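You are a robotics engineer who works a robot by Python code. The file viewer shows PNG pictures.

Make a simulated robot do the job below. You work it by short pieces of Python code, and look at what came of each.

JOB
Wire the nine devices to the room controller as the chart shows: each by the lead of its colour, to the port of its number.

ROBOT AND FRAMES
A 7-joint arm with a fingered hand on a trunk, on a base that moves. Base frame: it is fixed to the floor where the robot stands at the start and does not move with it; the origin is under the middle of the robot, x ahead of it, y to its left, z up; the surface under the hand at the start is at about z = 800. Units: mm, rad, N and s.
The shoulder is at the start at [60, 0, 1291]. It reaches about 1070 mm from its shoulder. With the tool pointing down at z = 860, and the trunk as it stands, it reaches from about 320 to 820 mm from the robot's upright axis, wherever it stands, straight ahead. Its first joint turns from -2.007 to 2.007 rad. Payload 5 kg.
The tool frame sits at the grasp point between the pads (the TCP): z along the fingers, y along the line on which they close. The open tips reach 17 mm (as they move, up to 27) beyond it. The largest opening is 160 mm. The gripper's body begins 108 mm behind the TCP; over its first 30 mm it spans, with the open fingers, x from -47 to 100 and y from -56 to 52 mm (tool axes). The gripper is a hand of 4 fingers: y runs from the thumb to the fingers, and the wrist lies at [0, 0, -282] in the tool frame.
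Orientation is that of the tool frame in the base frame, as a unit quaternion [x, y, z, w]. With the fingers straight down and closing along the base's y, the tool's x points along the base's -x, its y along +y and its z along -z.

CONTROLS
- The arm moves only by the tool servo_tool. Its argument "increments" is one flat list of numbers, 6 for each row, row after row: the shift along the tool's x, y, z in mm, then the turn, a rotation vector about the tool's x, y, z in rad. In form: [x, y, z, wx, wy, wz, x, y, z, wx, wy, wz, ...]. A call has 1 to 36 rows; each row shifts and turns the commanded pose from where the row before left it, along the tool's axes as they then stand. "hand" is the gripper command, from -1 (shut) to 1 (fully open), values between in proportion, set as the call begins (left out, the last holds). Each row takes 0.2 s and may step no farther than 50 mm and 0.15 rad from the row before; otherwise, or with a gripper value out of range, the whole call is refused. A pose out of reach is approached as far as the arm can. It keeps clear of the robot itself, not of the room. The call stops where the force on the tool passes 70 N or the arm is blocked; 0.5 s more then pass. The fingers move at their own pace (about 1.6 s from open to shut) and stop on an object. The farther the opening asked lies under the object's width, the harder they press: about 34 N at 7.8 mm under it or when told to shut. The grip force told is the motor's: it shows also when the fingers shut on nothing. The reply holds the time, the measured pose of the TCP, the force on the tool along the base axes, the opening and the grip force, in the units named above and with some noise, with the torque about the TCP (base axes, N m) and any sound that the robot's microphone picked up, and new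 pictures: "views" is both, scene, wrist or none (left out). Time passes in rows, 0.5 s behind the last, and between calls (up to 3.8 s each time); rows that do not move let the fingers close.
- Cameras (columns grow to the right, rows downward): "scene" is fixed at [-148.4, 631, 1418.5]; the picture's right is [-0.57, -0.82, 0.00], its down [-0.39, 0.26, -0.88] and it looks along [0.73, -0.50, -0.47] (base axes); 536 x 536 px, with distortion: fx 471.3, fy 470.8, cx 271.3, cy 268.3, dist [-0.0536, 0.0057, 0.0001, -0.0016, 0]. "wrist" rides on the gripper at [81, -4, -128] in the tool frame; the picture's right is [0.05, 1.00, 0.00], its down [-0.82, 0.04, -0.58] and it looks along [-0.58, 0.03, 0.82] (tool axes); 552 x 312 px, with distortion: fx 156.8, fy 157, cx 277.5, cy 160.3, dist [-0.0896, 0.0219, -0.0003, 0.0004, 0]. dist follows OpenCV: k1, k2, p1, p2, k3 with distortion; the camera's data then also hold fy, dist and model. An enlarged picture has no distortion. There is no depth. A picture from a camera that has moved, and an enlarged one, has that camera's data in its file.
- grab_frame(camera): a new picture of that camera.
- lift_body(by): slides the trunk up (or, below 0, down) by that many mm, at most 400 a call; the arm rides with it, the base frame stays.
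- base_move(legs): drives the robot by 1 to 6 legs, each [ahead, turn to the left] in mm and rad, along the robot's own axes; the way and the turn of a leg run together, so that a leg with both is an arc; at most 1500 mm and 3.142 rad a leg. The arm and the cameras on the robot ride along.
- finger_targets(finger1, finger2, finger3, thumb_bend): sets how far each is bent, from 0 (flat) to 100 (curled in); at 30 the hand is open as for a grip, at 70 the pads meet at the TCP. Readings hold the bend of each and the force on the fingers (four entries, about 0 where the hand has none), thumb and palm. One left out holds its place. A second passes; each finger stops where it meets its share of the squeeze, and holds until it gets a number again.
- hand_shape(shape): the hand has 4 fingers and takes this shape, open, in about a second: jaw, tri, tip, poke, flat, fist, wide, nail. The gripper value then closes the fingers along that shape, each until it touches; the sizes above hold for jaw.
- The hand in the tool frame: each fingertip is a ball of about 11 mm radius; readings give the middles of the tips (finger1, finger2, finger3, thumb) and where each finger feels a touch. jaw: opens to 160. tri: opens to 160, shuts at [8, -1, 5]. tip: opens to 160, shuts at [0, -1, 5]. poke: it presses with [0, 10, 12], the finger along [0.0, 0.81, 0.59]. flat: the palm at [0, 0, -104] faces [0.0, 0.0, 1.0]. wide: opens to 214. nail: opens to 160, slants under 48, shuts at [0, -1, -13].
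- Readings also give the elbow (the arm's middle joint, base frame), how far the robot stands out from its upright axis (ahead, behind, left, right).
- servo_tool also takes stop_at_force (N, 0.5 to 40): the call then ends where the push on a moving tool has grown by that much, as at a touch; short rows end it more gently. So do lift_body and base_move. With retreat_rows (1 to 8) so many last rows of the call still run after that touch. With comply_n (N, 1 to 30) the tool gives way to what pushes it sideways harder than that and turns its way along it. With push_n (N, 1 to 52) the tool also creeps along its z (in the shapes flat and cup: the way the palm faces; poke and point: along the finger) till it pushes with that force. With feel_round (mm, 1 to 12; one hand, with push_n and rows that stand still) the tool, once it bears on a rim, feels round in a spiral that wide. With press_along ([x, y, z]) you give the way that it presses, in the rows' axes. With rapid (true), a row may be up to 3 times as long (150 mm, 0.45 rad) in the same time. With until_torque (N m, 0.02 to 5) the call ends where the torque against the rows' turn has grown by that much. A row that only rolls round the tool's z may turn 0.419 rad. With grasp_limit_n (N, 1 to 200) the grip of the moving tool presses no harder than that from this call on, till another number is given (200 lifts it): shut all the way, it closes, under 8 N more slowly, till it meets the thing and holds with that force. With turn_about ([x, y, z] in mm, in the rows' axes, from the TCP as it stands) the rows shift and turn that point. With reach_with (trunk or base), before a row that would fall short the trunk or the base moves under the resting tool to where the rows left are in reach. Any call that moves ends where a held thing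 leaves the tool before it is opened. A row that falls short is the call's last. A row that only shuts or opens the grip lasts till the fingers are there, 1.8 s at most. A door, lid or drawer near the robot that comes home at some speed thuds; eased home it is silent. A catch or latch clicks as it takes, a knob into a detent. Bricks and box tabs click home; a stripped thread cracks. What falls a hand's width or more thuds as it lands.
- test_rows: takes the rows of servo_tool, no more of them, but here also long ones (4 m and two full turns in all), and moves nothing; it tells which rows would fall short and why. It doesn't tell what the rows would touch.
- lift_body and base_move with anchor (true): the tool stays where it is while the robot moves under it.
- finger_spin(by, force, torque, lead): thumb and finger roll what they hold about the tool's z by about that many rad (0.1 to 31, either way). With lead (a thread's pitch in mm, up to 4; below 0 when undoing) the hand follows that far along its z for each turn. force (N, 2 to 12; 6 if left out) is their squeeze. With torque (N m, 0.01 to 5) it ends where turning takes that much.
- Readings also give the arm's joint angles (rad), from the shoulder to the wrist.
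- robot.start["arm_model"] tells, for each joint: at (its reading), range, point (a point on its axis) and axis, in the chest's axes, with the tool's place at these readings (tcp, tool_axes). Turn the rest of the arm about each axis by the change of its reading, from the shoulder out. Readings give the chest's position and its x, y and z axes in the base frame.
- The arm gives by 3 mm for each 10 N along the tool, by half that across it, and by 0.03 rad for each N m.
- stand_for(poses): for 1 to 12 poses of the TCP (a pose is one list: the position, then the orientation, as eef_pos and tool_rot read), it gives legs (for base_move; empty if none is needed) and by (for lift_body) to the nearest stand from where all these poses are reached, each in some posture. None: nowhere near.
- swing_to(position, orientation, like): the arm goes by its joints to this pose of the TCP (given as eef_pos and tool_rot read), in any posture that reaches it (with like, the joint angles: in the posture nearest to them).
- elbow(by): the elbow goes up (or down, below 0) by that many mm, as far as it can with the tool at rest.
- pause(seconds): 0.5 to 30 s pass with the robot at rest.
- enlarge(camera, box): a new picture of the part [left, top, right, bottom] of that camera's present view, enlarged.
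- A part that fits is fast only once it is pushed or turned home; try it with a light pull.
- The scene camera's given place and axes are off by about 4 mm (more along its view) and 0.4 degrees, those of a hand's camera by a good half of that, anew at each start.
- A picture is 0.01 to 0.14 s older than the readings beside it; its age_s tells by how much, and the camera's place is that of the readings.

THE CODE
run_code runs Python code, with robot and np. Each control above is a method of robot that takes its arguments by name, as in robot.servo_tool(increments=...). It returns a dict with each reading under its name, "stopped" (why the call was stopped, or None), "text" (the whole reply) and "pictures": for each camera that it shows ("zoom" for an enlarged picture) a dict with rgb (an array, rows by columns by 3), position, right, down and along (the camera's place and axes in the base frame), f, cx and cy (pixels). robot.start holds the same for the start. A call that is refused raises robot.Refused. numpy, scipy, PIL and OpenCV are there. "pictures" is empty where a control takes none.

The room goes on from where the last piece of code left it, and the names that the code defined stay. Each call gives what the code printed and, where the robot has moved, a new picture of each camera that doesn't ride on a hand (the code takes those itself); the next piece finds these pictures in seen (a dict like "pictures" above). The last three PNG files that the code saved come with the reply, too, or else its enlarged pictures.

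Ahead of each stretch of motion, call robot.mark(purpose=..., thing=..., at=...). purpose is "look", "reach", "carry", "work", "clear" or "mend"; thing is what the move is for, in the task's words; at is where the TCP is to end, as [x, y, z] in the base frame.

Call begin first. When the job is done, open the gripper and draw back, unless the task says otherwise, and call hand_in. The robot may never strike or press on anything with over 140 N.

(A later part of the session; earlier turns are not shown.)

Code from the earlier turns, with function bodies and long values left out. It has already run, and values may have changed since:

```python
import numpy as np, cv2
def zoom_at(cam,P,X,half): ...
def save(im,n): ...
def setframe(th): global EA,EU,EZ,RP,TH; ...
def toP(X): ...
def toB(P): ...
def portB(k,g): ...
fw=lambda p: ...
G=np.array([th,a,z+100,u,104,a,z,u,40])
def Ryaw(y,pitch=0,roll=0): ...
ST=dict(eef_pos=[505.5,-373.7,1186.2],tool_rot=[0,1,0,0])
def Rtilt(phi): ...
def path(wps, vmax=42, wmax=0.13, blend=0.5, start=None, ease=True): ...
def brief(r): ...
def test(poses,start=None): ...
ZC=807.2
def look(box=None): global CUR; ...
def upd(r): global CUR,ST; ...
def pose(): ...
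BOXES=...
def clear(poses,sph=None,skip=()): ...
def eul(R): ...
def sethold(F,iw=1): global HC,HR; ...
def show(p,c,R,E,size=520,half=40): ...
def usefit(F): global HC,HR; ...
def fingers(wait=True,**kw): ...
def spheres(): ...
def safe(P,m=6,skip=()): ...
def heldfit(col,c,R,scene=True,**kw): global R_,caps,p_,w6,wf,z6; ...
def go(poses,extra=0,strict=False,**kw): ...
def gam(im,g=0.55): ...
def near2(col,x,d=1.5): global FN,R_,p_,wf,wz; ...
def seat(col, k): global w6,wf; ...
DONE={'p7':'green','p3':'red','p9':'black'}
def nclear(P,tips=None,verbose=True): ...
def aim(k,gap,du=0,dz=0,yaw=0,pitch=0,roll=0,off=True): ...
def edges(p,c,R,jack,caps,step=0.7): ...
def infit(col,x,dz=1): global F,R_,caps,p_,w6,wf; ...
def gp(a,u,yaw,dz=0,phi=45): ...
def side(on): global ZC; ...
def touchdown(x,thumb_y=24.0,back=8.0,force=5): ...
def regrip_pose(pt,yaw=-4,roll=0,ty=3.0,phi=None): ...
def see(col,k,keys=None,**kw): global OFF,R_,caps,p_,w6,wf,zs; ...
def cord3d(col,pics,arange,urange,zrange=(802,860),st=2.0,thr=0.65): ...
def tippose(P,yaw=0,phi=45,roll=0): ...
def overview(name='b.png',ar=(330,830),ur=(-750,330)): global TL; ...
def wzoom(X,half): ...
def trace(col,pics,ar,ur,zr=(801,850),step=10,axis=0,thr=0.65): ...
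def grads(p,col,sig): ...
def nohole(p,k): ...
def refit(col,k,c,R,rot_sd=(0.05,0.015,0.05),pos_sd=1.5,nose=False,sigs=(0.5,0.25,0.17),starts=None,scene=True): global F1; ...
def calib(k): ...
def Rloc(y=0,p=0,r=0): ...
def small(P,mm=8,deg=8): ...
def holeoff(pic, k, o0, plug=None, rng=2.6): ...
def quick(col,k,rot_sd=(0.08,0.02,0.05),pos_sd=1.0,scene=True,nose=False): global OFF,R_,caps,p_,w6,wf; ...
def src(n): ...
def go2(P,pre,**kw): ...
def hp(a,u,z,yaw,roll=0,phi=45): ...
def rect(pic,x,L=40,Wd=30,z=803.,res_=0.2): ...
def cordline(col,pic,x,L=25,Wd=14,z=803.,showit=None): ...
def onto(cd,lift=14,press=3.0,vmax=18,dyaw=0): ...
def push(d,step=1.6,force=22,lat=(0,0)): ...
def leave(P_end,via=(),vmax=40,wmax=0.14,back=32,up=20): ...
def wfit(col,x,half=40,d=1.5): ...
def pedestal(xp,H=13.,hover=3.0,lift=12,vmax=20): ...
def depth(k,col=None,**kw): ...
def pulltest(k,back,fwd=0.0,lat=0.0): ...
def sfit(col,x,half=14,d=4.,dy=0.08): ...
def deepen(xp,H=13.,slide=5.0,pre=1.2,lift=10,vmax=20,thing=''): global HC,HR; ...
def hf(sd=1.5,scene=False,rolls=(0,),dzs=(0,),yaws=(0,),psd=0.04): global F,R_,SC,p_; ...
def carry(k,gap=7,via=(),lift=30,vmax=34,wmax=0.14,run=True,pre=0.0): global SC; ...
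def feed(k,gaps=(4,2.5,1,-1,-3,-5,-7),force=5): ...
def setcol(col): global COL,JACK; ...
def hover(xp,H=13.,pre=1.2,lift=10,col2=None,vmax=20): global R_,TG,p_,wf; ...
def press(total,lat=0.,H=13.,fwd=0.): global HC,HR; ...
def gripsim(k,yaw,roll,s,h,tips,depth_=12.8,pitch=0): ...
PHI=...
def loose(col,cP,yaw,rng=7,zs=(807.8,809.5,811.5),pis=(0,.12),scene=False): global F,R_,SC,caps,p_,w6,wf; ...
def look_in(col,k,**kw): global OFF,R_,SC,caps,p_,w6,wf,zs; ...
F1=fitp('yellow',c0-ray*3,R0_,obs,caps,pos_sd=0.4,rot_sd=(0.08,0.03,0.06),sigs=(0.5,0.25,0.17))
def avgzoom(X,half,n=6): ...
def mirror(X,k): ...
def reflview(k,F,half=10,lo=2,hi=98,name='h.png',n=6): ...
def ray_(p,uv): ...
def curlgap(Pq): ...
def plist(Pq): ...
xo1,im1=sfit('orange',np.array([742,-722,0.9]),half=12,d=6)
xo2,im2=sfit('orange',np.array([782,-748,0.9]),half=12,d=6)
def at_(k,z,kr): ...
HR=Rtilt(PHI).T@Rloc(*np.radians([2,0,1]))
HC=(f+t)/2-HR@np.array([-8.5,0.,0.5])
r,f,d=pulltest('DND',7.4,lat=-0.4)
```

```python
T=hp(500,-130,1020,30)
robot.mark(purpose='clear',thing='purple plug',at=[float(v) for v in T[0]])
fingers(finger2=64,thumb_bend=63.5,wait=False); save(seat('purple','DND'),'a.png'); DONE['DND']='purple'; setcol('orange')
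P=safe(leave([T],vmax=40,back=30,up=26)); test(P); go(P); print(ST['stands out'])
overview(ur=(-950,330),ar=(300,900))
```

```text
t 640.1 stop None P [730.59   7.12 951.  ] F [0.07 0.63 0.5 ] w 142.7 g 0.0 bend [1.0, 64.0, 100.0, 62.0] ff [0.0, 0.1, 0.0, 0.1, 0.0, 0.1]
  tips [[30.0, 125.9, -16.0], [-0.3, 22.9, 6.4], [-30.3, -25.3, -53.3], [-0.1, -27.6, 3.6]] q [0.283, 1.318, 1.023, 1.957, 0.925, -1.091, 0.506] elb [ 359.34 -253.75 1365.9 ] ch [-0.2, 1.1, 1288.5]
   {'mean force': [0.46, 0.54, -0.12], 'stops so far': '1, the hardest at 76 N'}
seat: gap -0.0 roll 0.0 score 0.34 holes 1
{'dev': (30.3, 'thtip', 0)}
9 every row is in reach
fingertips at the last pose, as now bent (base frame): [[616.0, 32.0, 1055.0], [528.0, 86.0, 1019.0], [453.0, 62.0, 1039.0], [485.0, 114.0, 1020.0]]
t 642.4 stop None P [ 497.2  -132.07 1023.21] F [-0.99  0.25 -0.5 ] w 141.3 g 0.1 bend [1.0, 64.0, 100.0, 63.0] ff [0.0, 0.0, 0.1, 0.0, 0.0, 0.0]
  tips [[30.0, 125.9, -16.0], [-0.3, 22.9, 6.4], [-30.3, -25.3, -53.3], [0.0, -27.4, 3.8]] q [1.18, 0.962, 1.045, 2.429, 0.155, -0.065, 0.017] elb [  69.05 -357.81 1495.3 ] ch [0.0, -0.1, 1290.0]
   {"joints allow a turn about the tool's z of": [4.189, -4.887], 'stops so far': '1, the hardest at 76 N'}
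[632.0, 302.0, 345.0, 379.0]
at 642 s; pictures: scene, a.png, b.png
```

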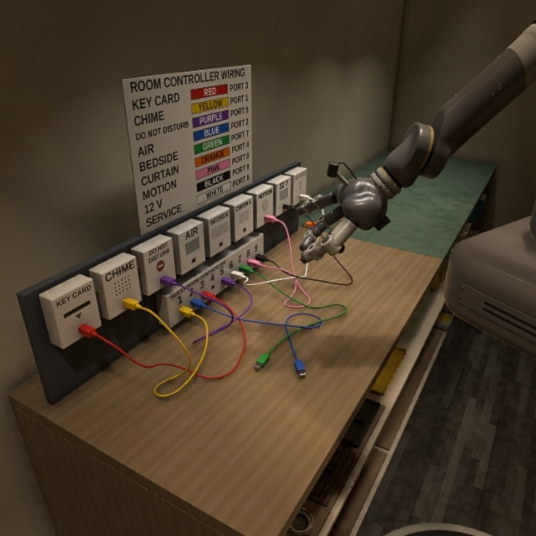

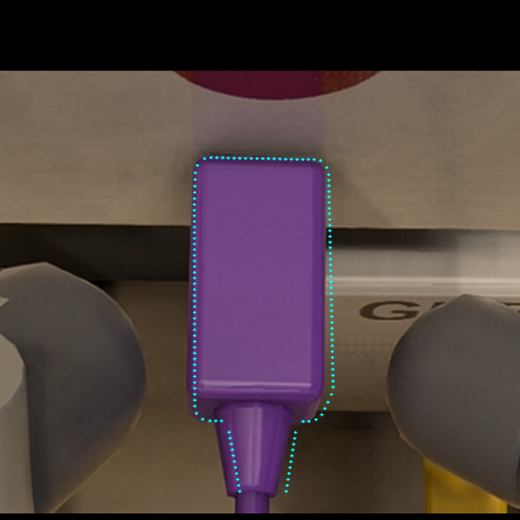

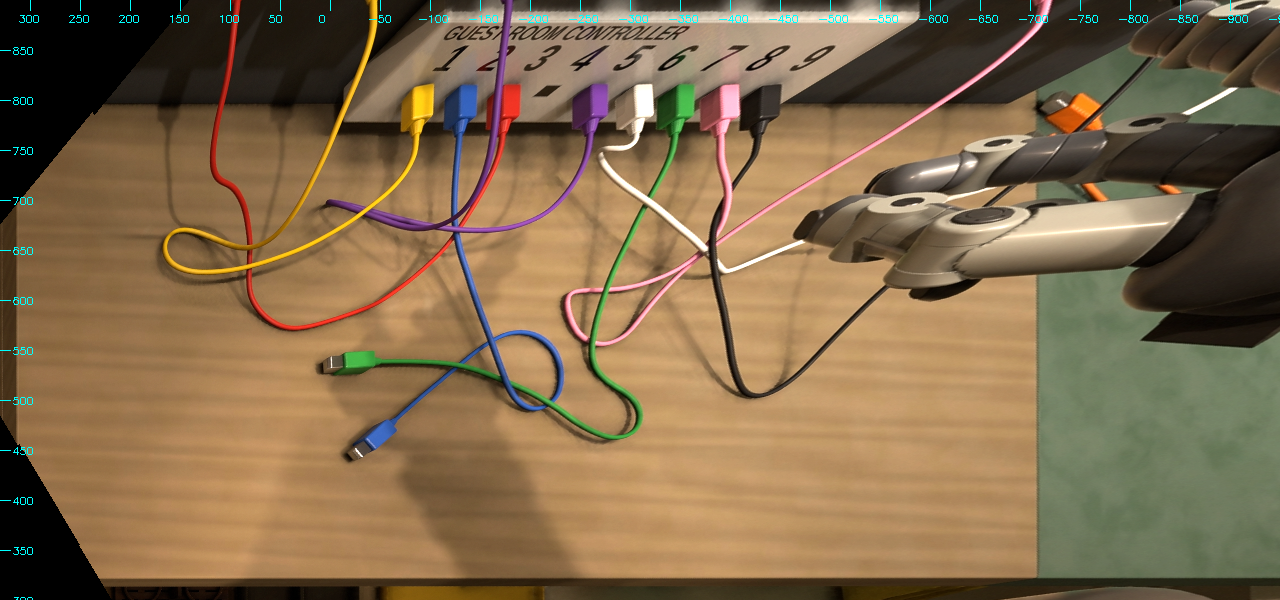

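```python
E=gp(*xo1,dz=16); robot.mark(purpose='reach',thing='orange plug',at=[float(v) for v in E[0]])
h0=ST['robot x, y, heading'][2]; aN=np.arctan2(EA[1],EA[0]); turn=(aN-np.pi/2)-h0; print(turn)
r=upd(robot.base_move(legs=[[-150.,float(turn)],[500.,0.]])); brief(r); b=r['robot x, y, heading']; print(toP([b[0],b[1],0]),np.degrees(b[2]-aN),r['stands out'])
```

```text
-1.125731550279673
t 648.4 stop None P [  12.49 -890.95 1022.36] F [-0.53 -0.42  0.5 ] w 141.3 g 0.0 bend [1.0, 64.0, 100.0, 63.0] ff [0.1, 0.0, 0.0, 0.0, 0.1, 0.0]
  tips [[30.0, 125.9, -16.0], [-0.3, 22.9, 6.4], [-30.3, -25.3, -53.3], [0.0, -27.4, 3.8]] q [1.18, 0.963, 1.044, 2.429, 0.157, -0.065, 0.017] elb [-373.42 -599.88 1495.  ] ch [91.6, -380.5, 1290.2]
   {'stops so far': '1, the hardest at 76 N'}
[ -77.97 -386.95    0.  ] -90.24456415403854 [632.0, 302.0, 345.0, 379.0]
at 648 s; pictures: scene
```

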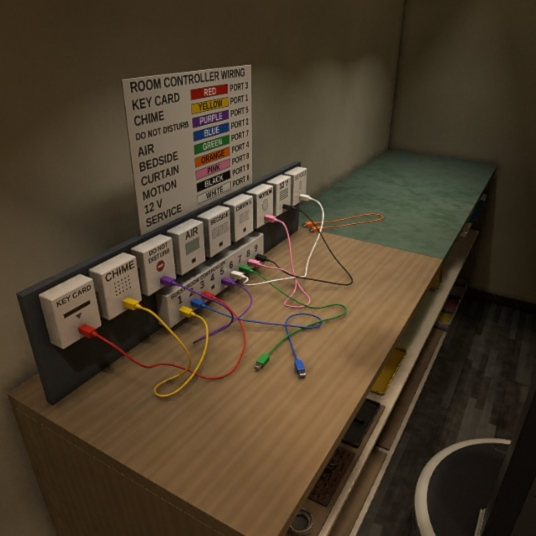

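```python
SC=robot.grab_frame(camera='scene')['pictures']['scene']
def zz(X,h): return gam(zoom_at('scene',SC,X,h)['rgb'],0.75)
save(np.vstack([np.hstack([zz(portB('p2',G)-EA*20,24),zz(portB('p6',G)-EA*20,20)]),np.hstack([zz(portB('p8',G)-EA*20,16),zz(portB('12V',G)-EA*20,28)])]),'a.png')
overview(ur=(-1050,-150),ar=(300,960))
print(BOXES)
```

```text
{'board': ([793, -680, 700], [900, 300, 1060]), 'wall': ([805, -2000, 700], [1200, 800, 2000]), 'table': ([315, -2000, 0], [900, 330, 801]), 'ctrl': ([763, -402, 815], [900, 8, 898]), 'dev': ([763, -662, 918], [900, 267, 1037])}
at 648 s; pictures: a.png, b.png
```

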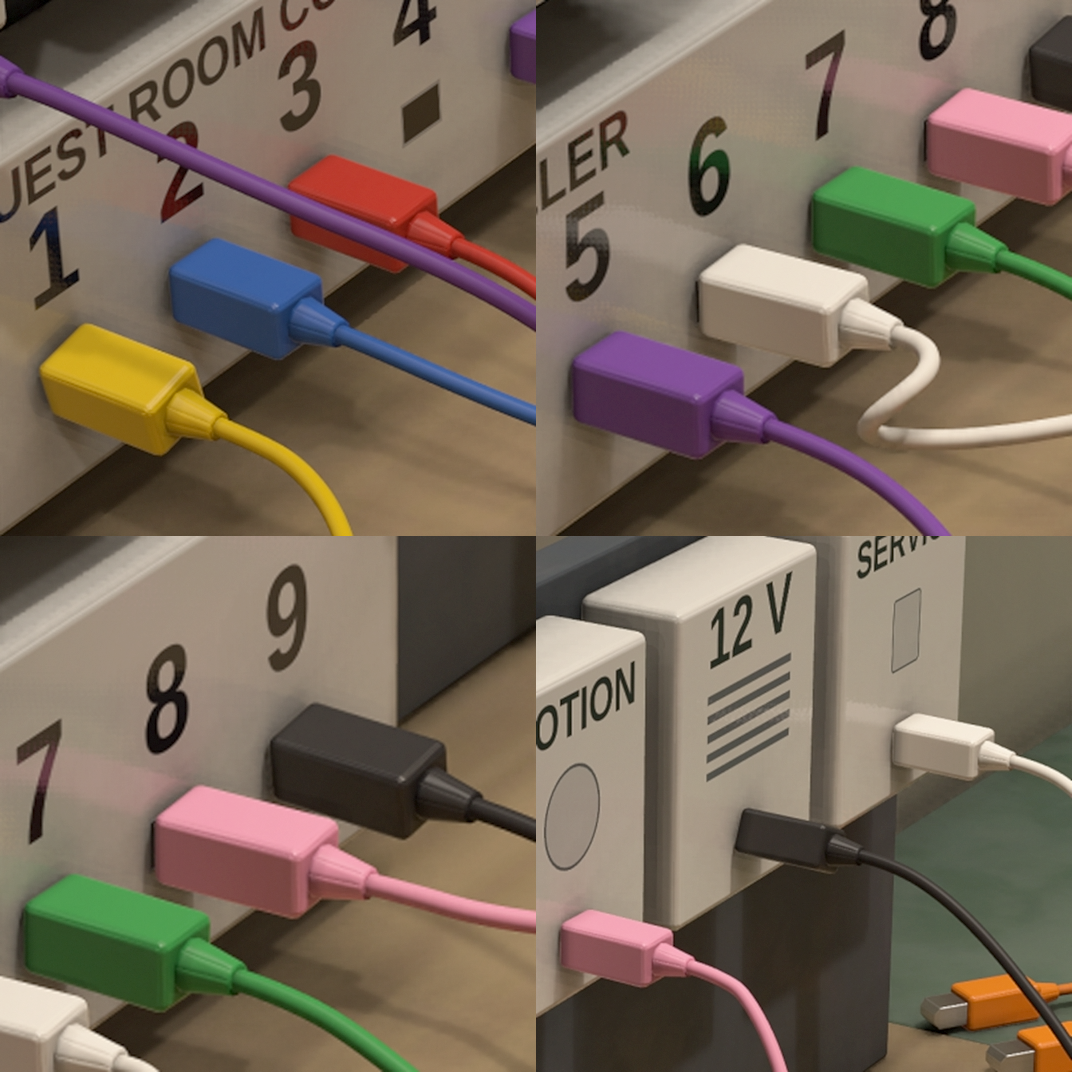

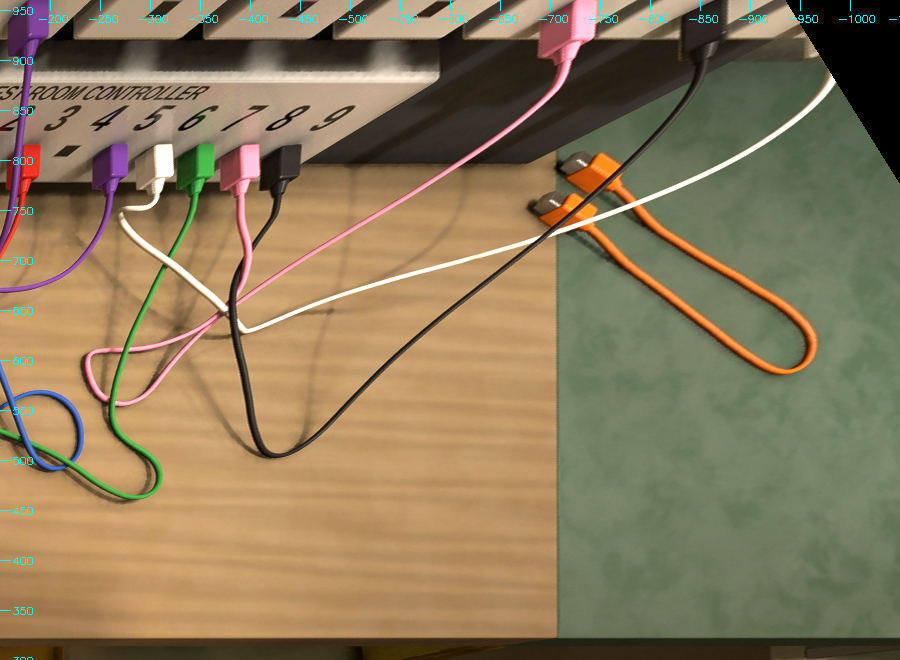

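```python
r=upd(robot.base_move(legs=[[150.,1.13]])); brief(r); b=r['robot x, y, heading']; print(toP([b[0],b[1],0]),np.degrees(b[2]-aN),r['stands out'])
BOXES['wall']=([895,-2000,700],[1200,800,2000]); BOXES['chart']=([805,-450,1000],[900,300,1500])
x=xo1; E=gp(*x,dz=16)
P=path([hp(640,-720,930,48),(E[0]+EZ*25,E[1]),E],vmax=36,wmax=0.14); safe(P); test(P)
test([gp(*x,dz=0),gp(*x,dz=24),gp(*xo2,dz=24),gp(*xo2,dz=8)],start=E)
```

```text
t 651.8 stop None P [ 501.45 -613.35 1022.35] F [0.06 1.3  0.6 ] w 141.3 g 0.1 bend [1.0, 64.0, 100.0, 63.0] ff [0.0, 0.1, 0.0, 0.1, 0.0, 0.0]
  tips [[30.0, 125.9, -16.0], [-0.3, 22.9, 6.4], [-30.3, -25.3, -53.3], [0.0, -27.4, 3.8]] q [1.178, 0.963, 1.044, 2.429, 0.157, -0.065, 0.017] elb [  81.61 -853.92 1493.9 ] ch [211.6, -454.6, 1291.1]
   {'stops so far': '1, the hardest at 76 N'}
[  -2.13 -501.47    0.  ] -23.380389462271474 [632.0, 302.0, 345.0, 379.0]
{'wall': (37.4, 'f1tip', 11), 'table': (16.1, 'f2tip', 11)}
12 every row is in reach
fingertips at the last pose, as now bent (base frame): [[1096.0, -346.0, 866.0], [993.0, -334.0, 830.0], [935.0, -388.0, 850.0], [944.0, -327.0, 831.0]]
4 every row is in reach
fingertips at the last pose, as now bent (base frame): [[867.0, -425.0, 1047.0], [777.0, -374.0, 1010.0], [703.0, -402.0, 1031.0], [734.0, -349.0, 1012.0]]
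at 652 s; pictures: scene
```

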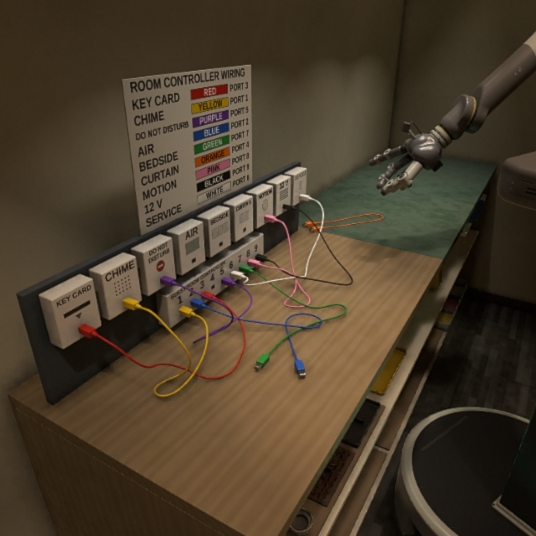

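```python
Q=[hp(640,-720,930,48),E,gp(*x,dz=0),gp(*x,dz=24),gp(*xo2,dz=24),gp(*xo2,dz=8),hp(700,-740,900,45),hp(540,-620,960,20),hp(520,-300,960,0),hp(620,-170,900,-5),hp(735,-155,847,-5)]
test(Q); print(clear([gp(*xo2,dz=8)],spheres()))
```

```text
11 every row is in reach
fingertips at the last pose, as now bent (base frame): [[781.0, 58.0, 883.0], [740.0, 153.0, 846.0], [665.0, 176.0, 866.0], [722.0, 199.0, 847.0]]
{'wall': (-2.9, 'f1tip', 0), 'table': (8.1, 'f2tip', 0)}
{'board': (46.1, 'thtip', 0), 'wall': (-2.9, 'f1tip', 0), 'table': (8.1, 'f2tip', 0), 'ctrl': (310.1, 'thtip', 0), 'dev': (85.2, 'cam', 0), 'chart': (301.6, 'cam', 0)}
at 652 s; pictures: scene
```

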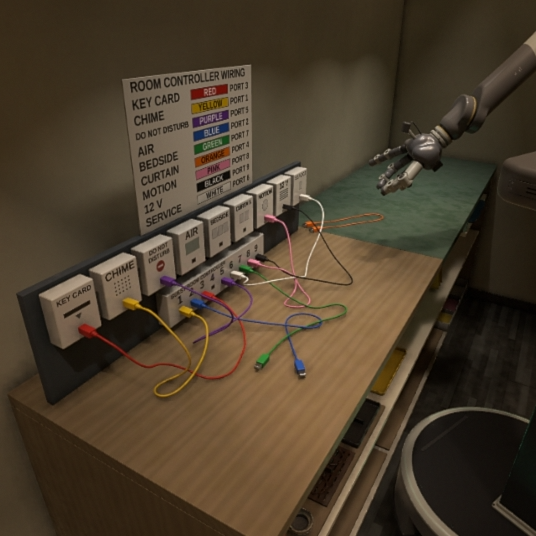

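```python
robot.mark(purpose='reach',thing='orange plug',at=[float(v) for v in E[0]])
go(P); fingers(finger1=32,finger2=64,thumb_bend=63.5,wait=False); x=near2('orange',x,d=4)
wf=look(); save(cv2.resize(wf['rgb'],None,fx=1.8,fy=1.8),'b.png')
```

```text
t 654.5 stop None P [ 734.27 -718.72  832.73] F [-0.06  0.58  1.1 ] w 141.3 g 0.0 bend [1.0, 64.0, 100.0, 63.0] ff [0.0, 0.0, 0.0, 0.0, 0.1, 0.0]
  tips [[30.0, 125.9, -16.0], [-0.3, 22.9, 6.4], [-30.3, -25.3, -53.3], [0.0, -27.4, 3.8]] q [0.529, 1.574, 0.768, 1.028, -0.255, 0.904, -0.464] elb [ 303.91 -820.54 1261.7 ] ch [211.9, -454.3, 1291.1]
   {"joints allow a turn about the tool's z of": [4.014, -2.793], 'stops so far': '1, the hardest at 76 N'}
t 655.6 stop None P [ 734.26 -719.    833.11] F [ 0.32 -0.48 -0.2 ] w 103.4 g 0.0 bend [31.0, 64.0, 100.0, 63.0] ff [0.0, 0.1, 0.0, 0.0, 0.0, 0.0]
  tips [[29.3, 88.0, 6.0], [-0.3, 22.9, 6.4], [-30.3, -25.3, -53.3], [0.0, -27.4, 3.8]] q [0.531, 1.573, 0.768, 1.031, -0.255, 0.899, -0.461] elb [ 301.54 -820.64 1259.9 ] ch [211.9, -454.4, 1291.1]
   {'mean force': [0.12, 0.2, 0.13], 'stops so far': '1, the hardest at 76 N'}
orange [ 742.26 -706.94    0.97] 807.6805733441938 [194] [0.95] tips in plug frame: finger [-10.36 -23.07  20.67] thumb [-11.56  27.24  22.78]
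at 656 s; pictures: scene, a.png, b.png
```

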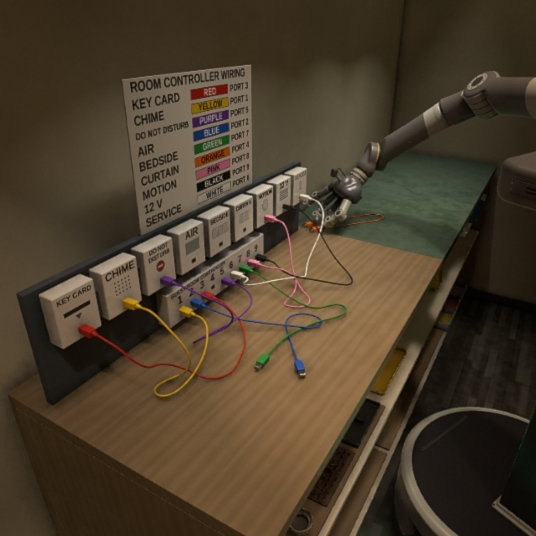

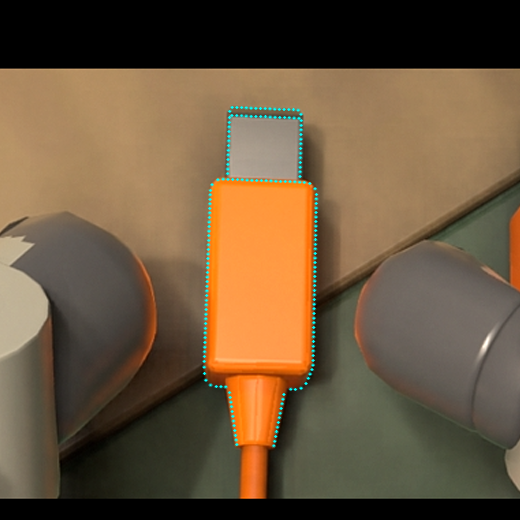

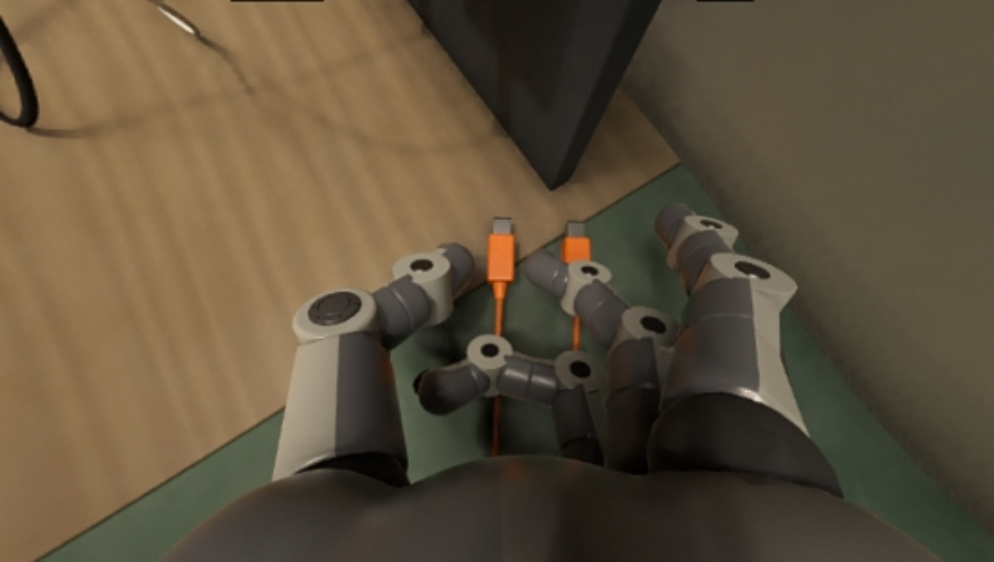

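```python
r=touchdown(x,thumb_y=26.5,back=8.5,force=4)
p_,R_=pose(); print('tip heights',[(p_+R_@ST['fingertips'][i])[2] for i in (1,3)])
assert r['stopped'] and r.get('touch') and r['touch'][3]
fingers(finger2=69.5,thumb_bend=69.5,wait=False); F=infit('orange',x)
SQ=[[30,125.9,-16],[-0.3,11.4,6.1],[-30,-25.4,-51.8],[0,-17.2,3.1]]; SK=[[30,125.9,-16],[0.2,24.8,9.5],[-30,-25.4,-51.8],[0.4,-7.7,1.7]]
for dep in (0,3,5,7):
    for h in (0,3):
        print(dep,h,'square',gripsim('p4',2,1,-10,h,SQ,depth_=dep),'skew',gripsim('p4',12,12,-9,h,SK,depth_=dep))
```

```text
t 657.5 stop stopped in row 7: the force on the tool changed by as much as was asked; the commanded pose now lies on the row's line, as far along as the tool got P [ 737.01 -716.52  818.73] F [-0.52 -0.86  0.8 ] w 102.6 g 1.1 bend [32.0, 63.0, 100.0, 63.0] ff [0.0, 0.1, 0.0, 0.0, 1.5, 0.0]
  tips [[29.6, 86.5, 6.4], [-0.1, 24.3, 8.1], [-30.3, -25.3, -53.3], [0.2, -27.3, 5.3]] q [0.51, 1.607, 0.764, 0.981, -0.258, 0.918, -0.483] elb [ 313.94 -811.67 1247.4 ] ch [211.7, -454.4, 1291.1]
   {'touch': [None, None, None, [-8.5, -30.6, 18.9]], "joints allow a turn about the tool's z of": [4.014, -2.793], 'stops so far': '1, the hardest at 76 N', 'stopped in row 7': "the force on the tool changed by as much as was asked; the commanded pose now lies on the row's line, as far along as the tool got"}
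tip heights [np.float64(812.8847571564005), np.float64(815.1880758176668)]
t 659.0 stop None P [ 735.73 -717.29  820.16] F [0.53 0.19 3.3 ] w 93.0 g 10.8 bend [32.0, 66.0, 100.0, 69.0] ff [0.0, 8.5, 0.0, 0.0, 12.1, 0.0]
  tips [[29.6, 86.5, 6.4], [0.0, 17.0, 8.2], [-30.3, -25.3, -53.3], [0.8, -16.8, 6.2]] q [0.51, 1.607, 0.764, 0.981, -0.258, 0.922, -0.483] elb [ 307.79 -816.29 1251.  ] ch [211.5, -454.4, 1291.1]
   {'mean force': [-0.77, -0.17, 2.82], 'touch': [None, [0.0, 9.1, 8.4], None, [-3.5, -11.0, 11.1]], 'stops so far': '1, the hardest at 76 N'}
plug [ 742.91 -707.79  808.65] ypr [55.94  1.37  0.25] [142] [0.88]
tips in plug frame: finger [ -6.26 -16.34   5.59] thumb [-7.09 17.46  7.51]
0 0 square {'p3': (2.3, 'tlinkB'), 'p5': (5.0, 'flinkB')} skew {'p3': (-6.4, 'tdipB'), 'p2': (14.3, 'tmidB'), 'p5': (7.1, 'ftip')}
0 3 square {'p3': (4.1, 'tlinkB'), 'p5': (6.5, 'flinkB')} skew {'p3': (-4.4, 'tdipB'), 'p5': (7.1, 'ftip')}
3 0 square {'p3': (0.9, 'tdipB'), 'p5': (3.8, 'flinkB')} skew {'p3': (-8.6, 'tdipB'), 'p2': (12.6, 'tmidB'), 'p5': (5.9, 'ftip')}
3 3 square {'p3': (2.8, 'tdipB'), 'p5': (5.5, 'flinkB')} skew {'p3': (-6.5, 'tdipB'), 'p2': (14.6, 'tmidB'), 'p5': (5.9, 'ftip')}
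5 0 square {'p3': (-0.4, 'tdipB'), 'p5': (2.8, 'fdipB')} skew {'p3': (-10.0, 'tdipB'), 'p2': (11.6, 'tmidB'), 'p5': (5.2, 'flink')}
5 3 square {'p3': (1.5, 'tdipB'), 'p5': (4.6, 'fdipB')} skew {'p3': (-7.9, 'tdipB'), 'p2': (13.7, 'tmidB'), 'p5': (5.3, 'ftip')}
7 0 square {'p3': (-1.6, 'tdipB'), 'p5': (1.7, 'fdipB')} skew {'p3': (-11.4, 'tdipB'), 'p2': (10.7, 'tmidB'), 'p5': (4.1, 'flink')}
7 3 square {'p3': (0.2, 'tdipB'), 'p5': (3.3, 'flink')} skew {'p3': (-9.3, 'tdipB'), 'p2': (12.9, 'tmidB'), 'p5': (4.5, 'flink')}
at 659 s; pictures: scene, a.png
```

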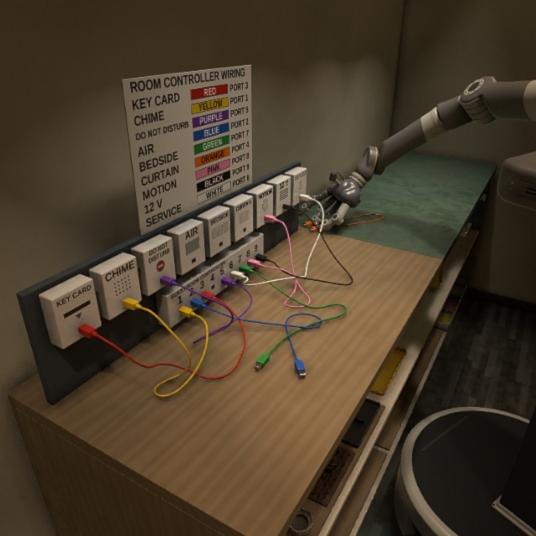

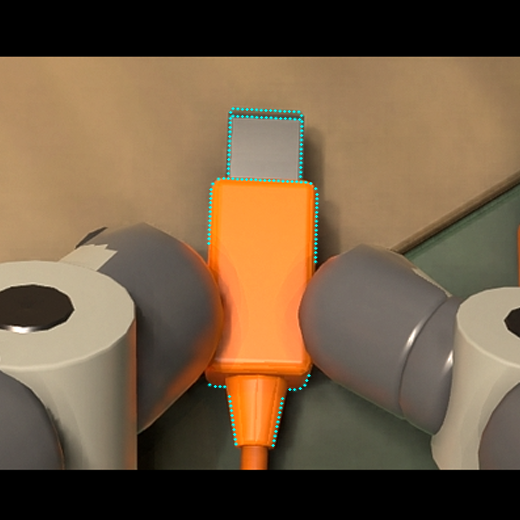

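```python
xp0=xo2+np.r_[x[:2]-xo1[:2],0]; xp=xp0-4*np.array([np.cos(xp0[2]),np.sin(xp0[2]),0])
hover(xp,col2='orange',vmax=18)
wf=look(); w=fw(wzoom(p_+R_@HC-R_@HR[:,0]*8,60)); c=toB([xp0[0],xp0[1],ZC]); R=Ryaw(xp0[2]); save(show(w,c,R,edges(w,c,R,False,[]),half=45),'a.png')
```

```text
{'wall': (19.9, 'f1tip', 5), 'table': (9.3, 'f2tip', 0)}
t 660.7 stop None P [ 775.99 -738.62  834.27] F [-0.28  0.35  0.  ] w 93.8 g 8.1 bend [32.0, 67.0, 100.0, 69.0] ff [0.0, 8.4, 0.1, 0.0, 8.0, 0.0]
  tips [[29.6, 86.5, 6.4], [0.0, 17.0, 8.2], [-30.3, -25.3, -53.3], [0.8, -16.8, 6.2]] q [0.389, 1.669, 0.75, 0.681, -0.286, 1.119, -0.522] elb [ 335.22 -778.92 1224.3 ] ch [211.8, -454.4, 1291.1]
   {'touch': [None, [-0.2, 9.8, 7.5], None, [-1.4, -6.9, 7.6]], "joints allow a turn about the tool's z of": [3.84, -2.618], 'stops so far': '1, the hardest at 76 N'}
err [1.82 1.71 2.16] h 6.54935710085886
at 661 s; pictures: scene, a.png
```

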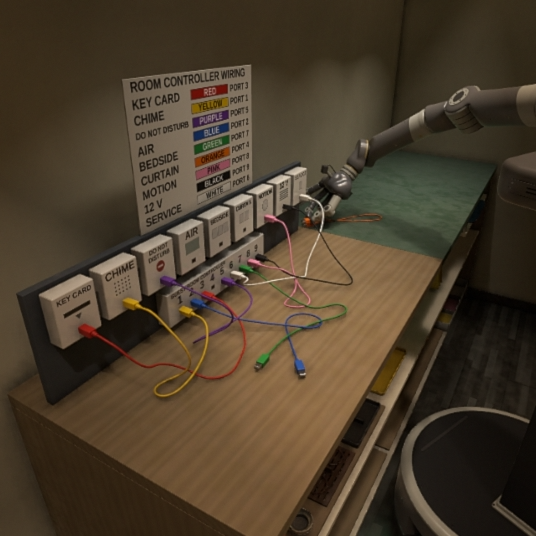

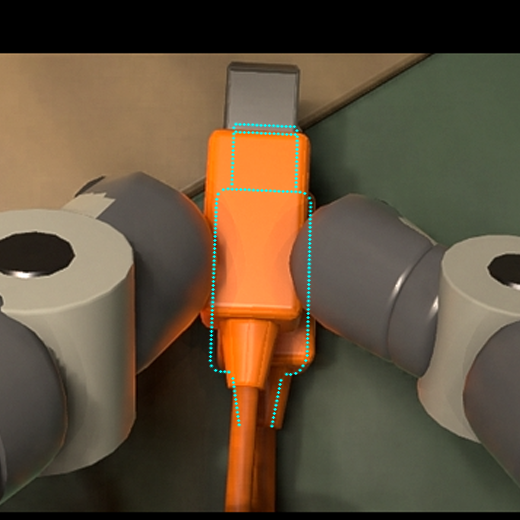

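```python
p0,R0=pose(); Rp=R0@HR; L=Rp[:,1]*-2.9; L[2]=0; Bk=-Rp[:,0].copy(); Bk[2]=0
r=go([(p0+L*0.9,R0),(p0+L-EZ*2+Bk*0.5,R0),(p0+L-EZ*4.2+Bk*1.8,R0),(p0+L-EZ*6.2+Bk*3,R0)]); p_,R_=pose()
c=p_+R_@HC; c[2]=ZC+13.2; HC=(c-p_)@R_; HR=R_.T@Ryaw(np.radians(eul(R_@HR)[0])); hf()
```

```text
t 662.0 stop None P [ 778.74 -743.32  832.34] F [0.97 0.65 6.2 ] w 93.8 g 8.9 bend [32.0, 67.0, 100.0, 69.0] ff [0.0, 9.2, 0.0, 0.0, 8.9, 0.0]
  tips [[29.6, 86.5, 6.4], [0.0, 17.0, 8.2], [-30.3, -25.3, -53.3], [0.8, -16.8, 6.2]] q [0.379, 1.684, 0.749, 0.639, -0.288, 1.147, -0.538] elb [ 342.69 -775.03 1217.3 ] ch [211.2, -454.5, 1291.2]
   {'touch': [None, [0.1, 10.0, 8.4], None, [-0.8, -7.1, 6.1]], "joints allow a turn about the tool's z of": [3.84, -2.618], 'stops so far': '1, the hardest at 76 N'}
plug [ 785.8  -733.67  821.8 ] ypr [53.8   0.55 -1.7 ] off [0. 0. 0.] [142] [0.74]
tips in plug frame: finger [ -5.75 -17.     4.26] thumb [-7.52 16.7   7.07]
rel to hand [-1.54  0.55 -1.45]
at 662 s; pictures: scene, a.png
```

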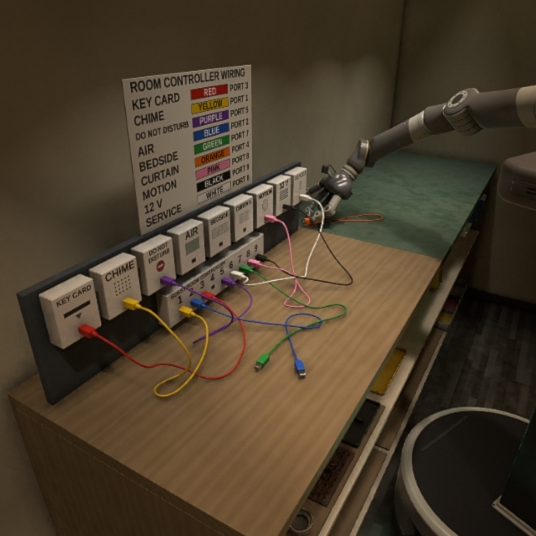

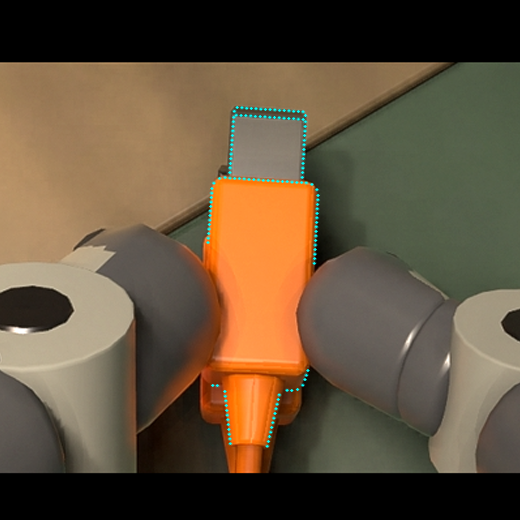

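```python
cw=p_+R_@HC; Rw=R_@HR
fingers(finger2=66.5,thumb_bend=67.5,wait=False)
p_,R_=pose(); cw[2]=ZC+13.1; HC=(cw-p_)@R_; HR=R_.T@Rw
F=heldfit('orange',cw,Rw,scene=False,pos_sd=np.array([2,2,0.4]),rot_sd=(0.05,0.04,0.1),sigs=(1.2,.6,.3,.17)); sethold(F)
```

```text
t 663.0 stop None P [ 778.24 -744.36  829.86] F [-0.81  0.38  0.3 ] w 96.2 g 0.1 bend [32.0, 66.0, 100.0, 67.0] ff [0.0, 0.0, 0.0, 0.0, 0.0, 0.0]
  tips [[29.6, 86.5, 6.4], [-0.2, 18.2, 6.3], [-30.3, -25.3, -53.3], [0.1, -20.2, 5.7]] q [0.375, 1.689, 0.747, 0.63, -0.29, 1.148, -0.539] elb [ 342.31 -777.94 1215.1 ] ch [211.8, -454.3, 1291.1]
   {'mean force': [-0.13, 0.26, 1.69], 'stops so far': '1, the hardest at 76 N'}
plug [ 785.7  -734.93  820.95] ypr [51.81  0.21 -0.4 ] off [0. 0. 0.] [159] [0.7]
tips in plug frame: finger [ -6.62 -17.9    4.18] thumb [-9.23 20.41  5.  ]
at 663 s; pictures: scene, a.png
```

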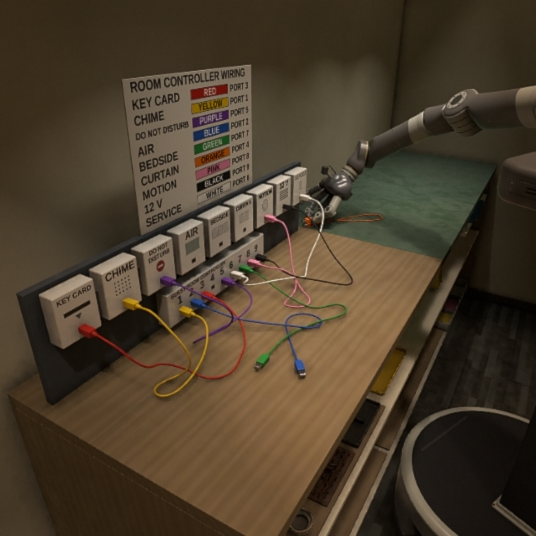

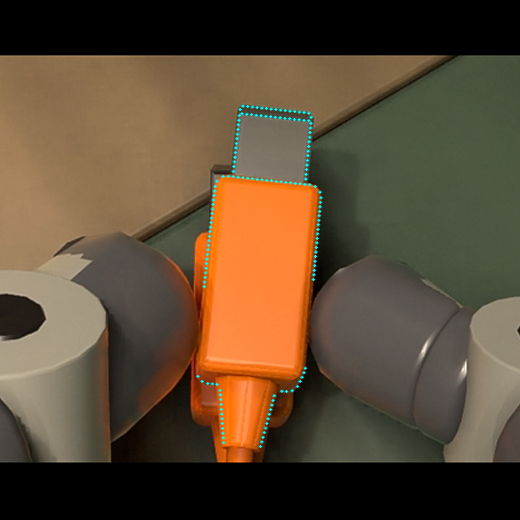

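```python
p0,R0=pose(); cw=p0+R0@HC; Rw=R0@HR; Bk=-Rw[:,0].copy(); Bk[2]=0
go([(p0+Bk*2-EZ*1.0,R0),(p0+Bk*3.4-EZ*1.9,R0)])
F=heldfit('orange',cw,Rw,scene=False,pos_sd=np.array([2,2,0.4]),rot_sd=(0.05,0.04,0.1),sigs=(1.2,.6,.3,.17)); sethold(F)
```

```text
t 664.0 stop None P [ 776.2  -747.81  826.72] F [-0.22 -0.01 -0.2 ] w 95.7 g 0.2 bend [32.0, 66.0, 100.0, 67.0] ff [0.1, 0.4, 0.1, 0.0, 0.2, 0.0]
  tips [[29.6, 86.5, 6.4], [0.0, 19.2, 5.9], [-30.3, -25.3, -53.3], [-0.3, -19.2, 4.3]] q [0.379, 1.695, 0.747, 0.625, -0.291, 1.152, -0.548] elb [ 340.11 -773.7  1216.3 ] ch [211.8, -454.4, 1291.1]
   {'touch': [None, [-0.1, 8.2, 6.7], None, None], "joints allow a turn about the tool's z of": [3.84, -2.618], 'stops so far': '1, the hardest at 76 N'}
plug [ 784.31 -737.61  820.89] ypr [53.    0.77  0.03] off [0. 0. 0.] [162] [0.72]
tips in plug frame: finger [ -8.08 -18.69   1.63] thumb [-11.07  19.62   2.31]
at 664 s; pictures: scene, a.png
```

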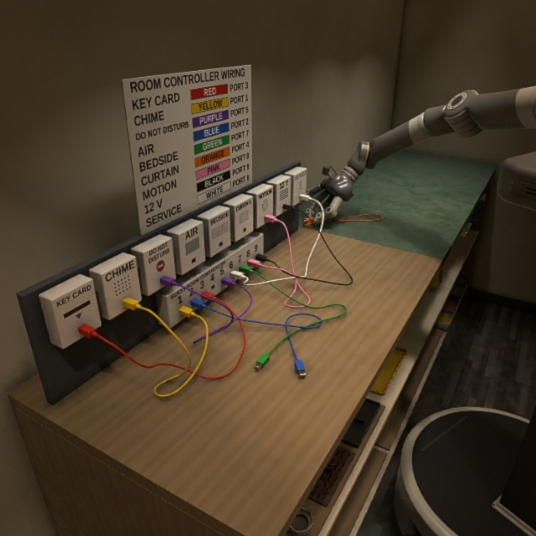

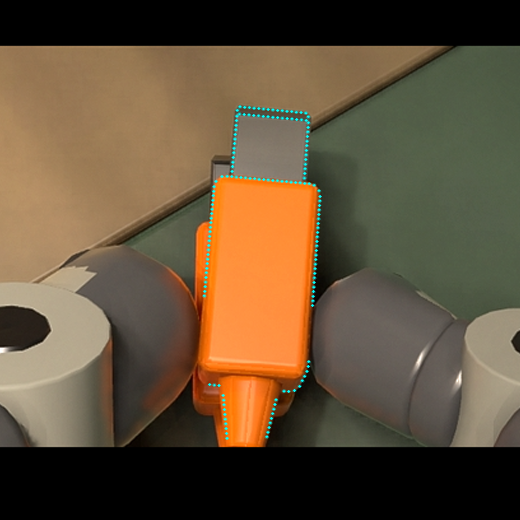

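```python
fingers(finger2=71.5,thumb_bend=69.0,wait=False); hf(rolls=(0,.15),yaws=(0,.15))
for dep in (0,3,5,7): print(dep,nclear(aim('p4',-dep)))
```

```text
t 665.1 stop None P [ 776.2  -747.92  826.92] F [0.96 0.87 2.8 ] w 87.5 g 12.3 bend [32.0, 63.0, 100.0, 70.0] ff [0.0, 11.7, 0.0, 0.0, 11.8, 0.0]
  tips [[29.6, 86.5, 6.4], [0.4, 21.7, 10.4], [-30.3, -25.3, -53.3], [0.4, -11.1, 3.3]] q [0.38, 1.693, 0.747, 0.627, -0.29, 1.152, -0.546] elb [ 341.55 -776.04 1214.6 ] ch [211.7, -454.3, 1291.1]
   {'mean force': [-0.36, 0.01, 2.25], 'touch': [None, [-0.7, 15.6, 6.9], None, [-0.4, -2.0, 7.0]], 'stops so far': '1, the hardest at 76 N'}
plug [ 786.37 -740.52  824.  ] ypr [69.95 -1.8  11.06] off [0. 0. 0.] [156] [0.77]
tips in plug frame: finger [ -8.57 -16.34  -0.7 ] thumb [-5.04 16.99 -2.35]
rel to hand [14.49 -2.1  11.27]
0 {'p3': (-9.8, 'tdipB'), 'p2': (13.2, 'tmidB'), 'p5': (6.3, 'ftip')}
3 {'p3': (-11.8, 'tdipB'), 'p2': (11.9, 'tmidB'), 'p5': (5.1, 'ftip')}
5 {'p3': (-13.1, 'tdipB'), 'p2': (11.1, 'tmidB'), 'p5': (4.6, 'flink')}
7 {'p3': (-14.3, 'tdipB'), 'p2': (10.4, 'tmidB'), 'p5': (3.5, 'flink')}
at 666 s; pictures: scene, a.png
```

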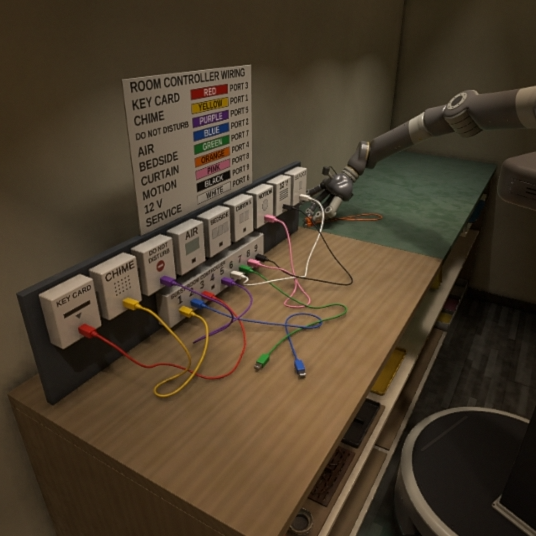

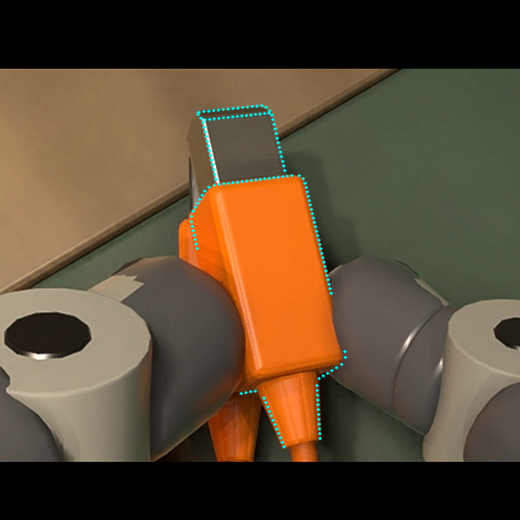

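```python
fingers(finger2=72,thumb_bend=68,wait=False)
f,t=np.array(ST['fingertips'][1]),np.array(ST['fingertips'][3]); sk=np.degrees(np.arctan2(f[2]-t[2],f[1]-t[1]))*0.8
HR=Rtilt(PHI).T@Rloc(*np.radians([sk,0,sk])); HC=(f+t)/2-HR@np.array([-8,0.,1.])
hf(rolls=(-.1,0,.1),yaws=(-.1,0,.1))
for dep in (0,3,5,7): print(dep,nclear(aim('p4',-dep)))
```

```text
t 666.8 stop None P [ 776.33 -747.78  826.82] F [ 0.06 -0.8   0.  ] w 92.6 g 7.9 bend [32.0, 66.0, 100.0, 67.0] ff [0.0, 7.5, 0.1, 0.1, 7.5, 0.1]
  tips [[29.6, 86.5, 6.4], [0.8, 17.8, 7.7], [-30.3, -25.3, -53.3], [0.4, -16.1, 3.2]] q [0.379, 1.695, 0.747, 0.625, -0.291, 1.152, -0.546] elb [ 341.05 -775.69 1216.3 ] ch [211.9, -454.3, 1291.1]
   {'mean force': [-0.26, -0.15, 0.02], 'touch': [None, [0.0, 9.3, 6.9], None, [0.0, -6.2, 3.5]], 'stops so far': '1, the hardest at 76 N'}
plug [ 783.31 -738.18  823.68] ypr [61.33  0.43 11.06] off [0. 0. 0.] [146] [0.72]
tips in plug frame: finger [ -7.63 -16.84   1.52] thumb [-7.61 17.14 -2.31]
rel to hand [ 5.89  0.17 11.3 ]
0 {'p3': (-5.4, 'tdipB'), 'p5': (5.4, 'ftip')}
3 {'p3': (-7.4, 'tdipB'), 'p5': (3.9, 'flink')}
5 {'p3': (-8.7, 'tdipB'), 'p5': (2.8, 'flink')}
7 {'p3': (-9.9, 'tdipB'), 'p5': (1.7, 'flink')}
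at 667 s; pictures: scene, a.png
```

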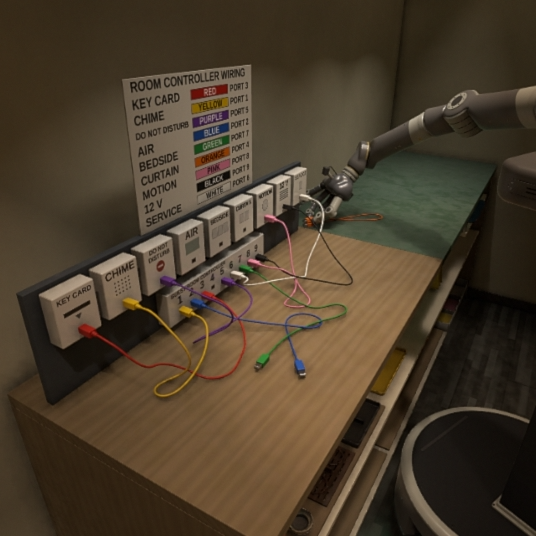

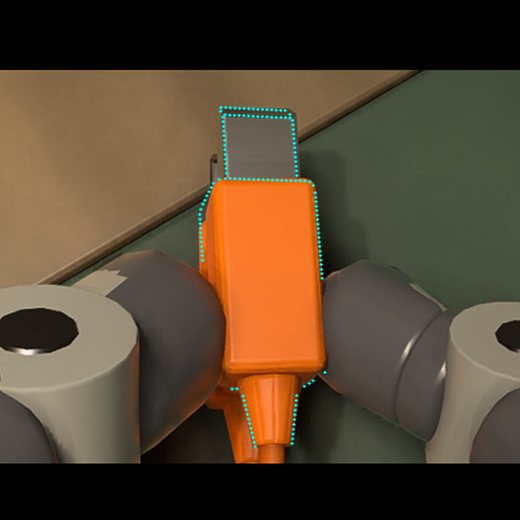

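```python
cw=p_+R_@HC; Rw=Ryaw(np.radians(eul(R_@HR)[0]))
fingers(finger2=65,thumb_bend=66,wait=False); cw[2]=ZC+13.1
F=heldfit('orange',cw,Rw,scene=False,pos_sd=np.array([2,2,0.4]),rot_sd=(0.03,0.03,0.1),sigs=(1.2,.6,.3,.17),starts=[np.r_[Rw[:,1]*s,0,0,a] for s in(-1.5,0,1.5) for a in(-.07,0)]); sethold(F)
```

```text
t 667.7 stop None P [ 776.32 -747.77  826.82] F [ 1.17 -0.33  0.5 ] w 99.4 g 1.2 bend [32.0, 69.0, 100.0, 62.0] ff [0.0, 1.3, 0.0, 0.0, 1.2, 0.1]
  tips [[29.6, 86.5, 6.4], [0.0, 13.0, 5.9], [-30.3, -25.3, -53.3], [-0.8, -24.1, 2.3]] q [0.379, 1.695, 0.747, 0.625, -0.291, 1.152, -0.546] elb [ 341.05 -775.69 1216.3 ] ch [211.9, -454.3, 1291.1]
   {'mean force': [0.13, -0.07, -0.14], 'touch': [None, [-0.3, 3.5, 7.3], None, [0.1, -11.6, 2.0]], 'stops so far': '1, the hardest at 76 N'}
plug [ 778.98 -734.7   821.01] ypr [55.77 -1.93  1.29] off [0. 0. 0.] [160] [0.79]
tips in plug frame: finger [ -8.16 -18.14   2.36] thumb [-10.99  19.02   3.45]
at 668 s; pictures: scene, a.png
```

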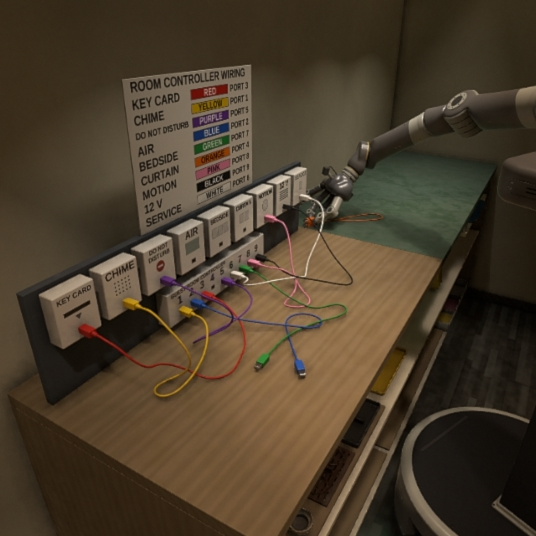

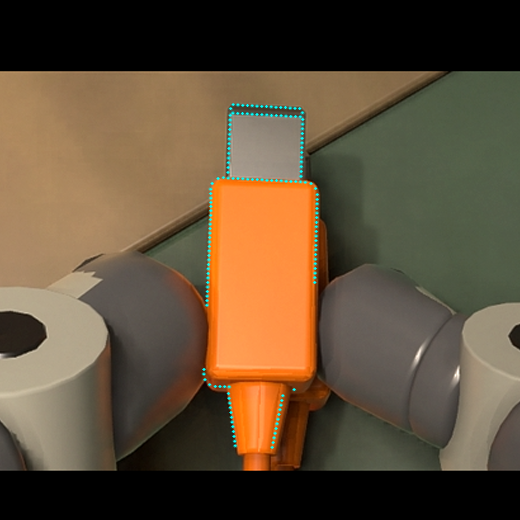

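```python
fingers(finger2=73,thumb_bend=68.5,wait=False); hf(rolls=(-.05,0,.1),yaws=(-.05,0,.1))
for dep in (0,3,5,7): print(dep,nclear(aim('p4',-dep)))
```

```text
t 668.7 stop None P [ 776.28 -747.86  827.02] F [-0.9   0.43  0.6 ] w 98.0 g 8.4 bend [32.0, 69.0, 100.0, 68.0] ff [0.0, 8.0, 0.0, 0.0, 8.0, 0.0]
  tips [[29.6, 86.5, 6.4], [0.0, 13.0, 5.9], [-30.3, -25.3, -53.3], [-0.1, -21.5, 7.1]] q [0.379, 1.695, 0.747, 0.625, -0.291, 1.154, -0.546] elb [ 341.05 -775.69 1216.3 ] ch [211.8, -454.3, 1291.1]
   {'mean force': [-0.03, 0.16, 0.18], 'touch': [None, [0.5, 5.1, 8.4], None, [-0.4, -12.0, 4.9]], 'stops so far': '1, the hardest at 76 N'}
plug [ 781.05 -735.65  822.22] ypr [47.12 -1.6  -5.57] off [0. 0. 0.] [154] [0.76]
tips in plug frame: finger [ -6.17 -17.1   -0.82] thumb [-10.43  17.08   1.54]
rel to hand [-8.34 -1.79 -5.27]
0 {'p3': (4.6, 'tlinkB'), 'p5': (-2.3, 'flinkB')}
3 {'p3': (3.7, 'tlinkB'), 'p5': (-4.1, 'fdipB')}
5 {'p3': (2.8, 'tlink'), 'p5': (-5.5, 'fdipB')}
7 {'p3': (1.5, 'tlink'), 'p5': (-6.7, 'fdipB')}
at 669 s; pictures: scene, a.png
```

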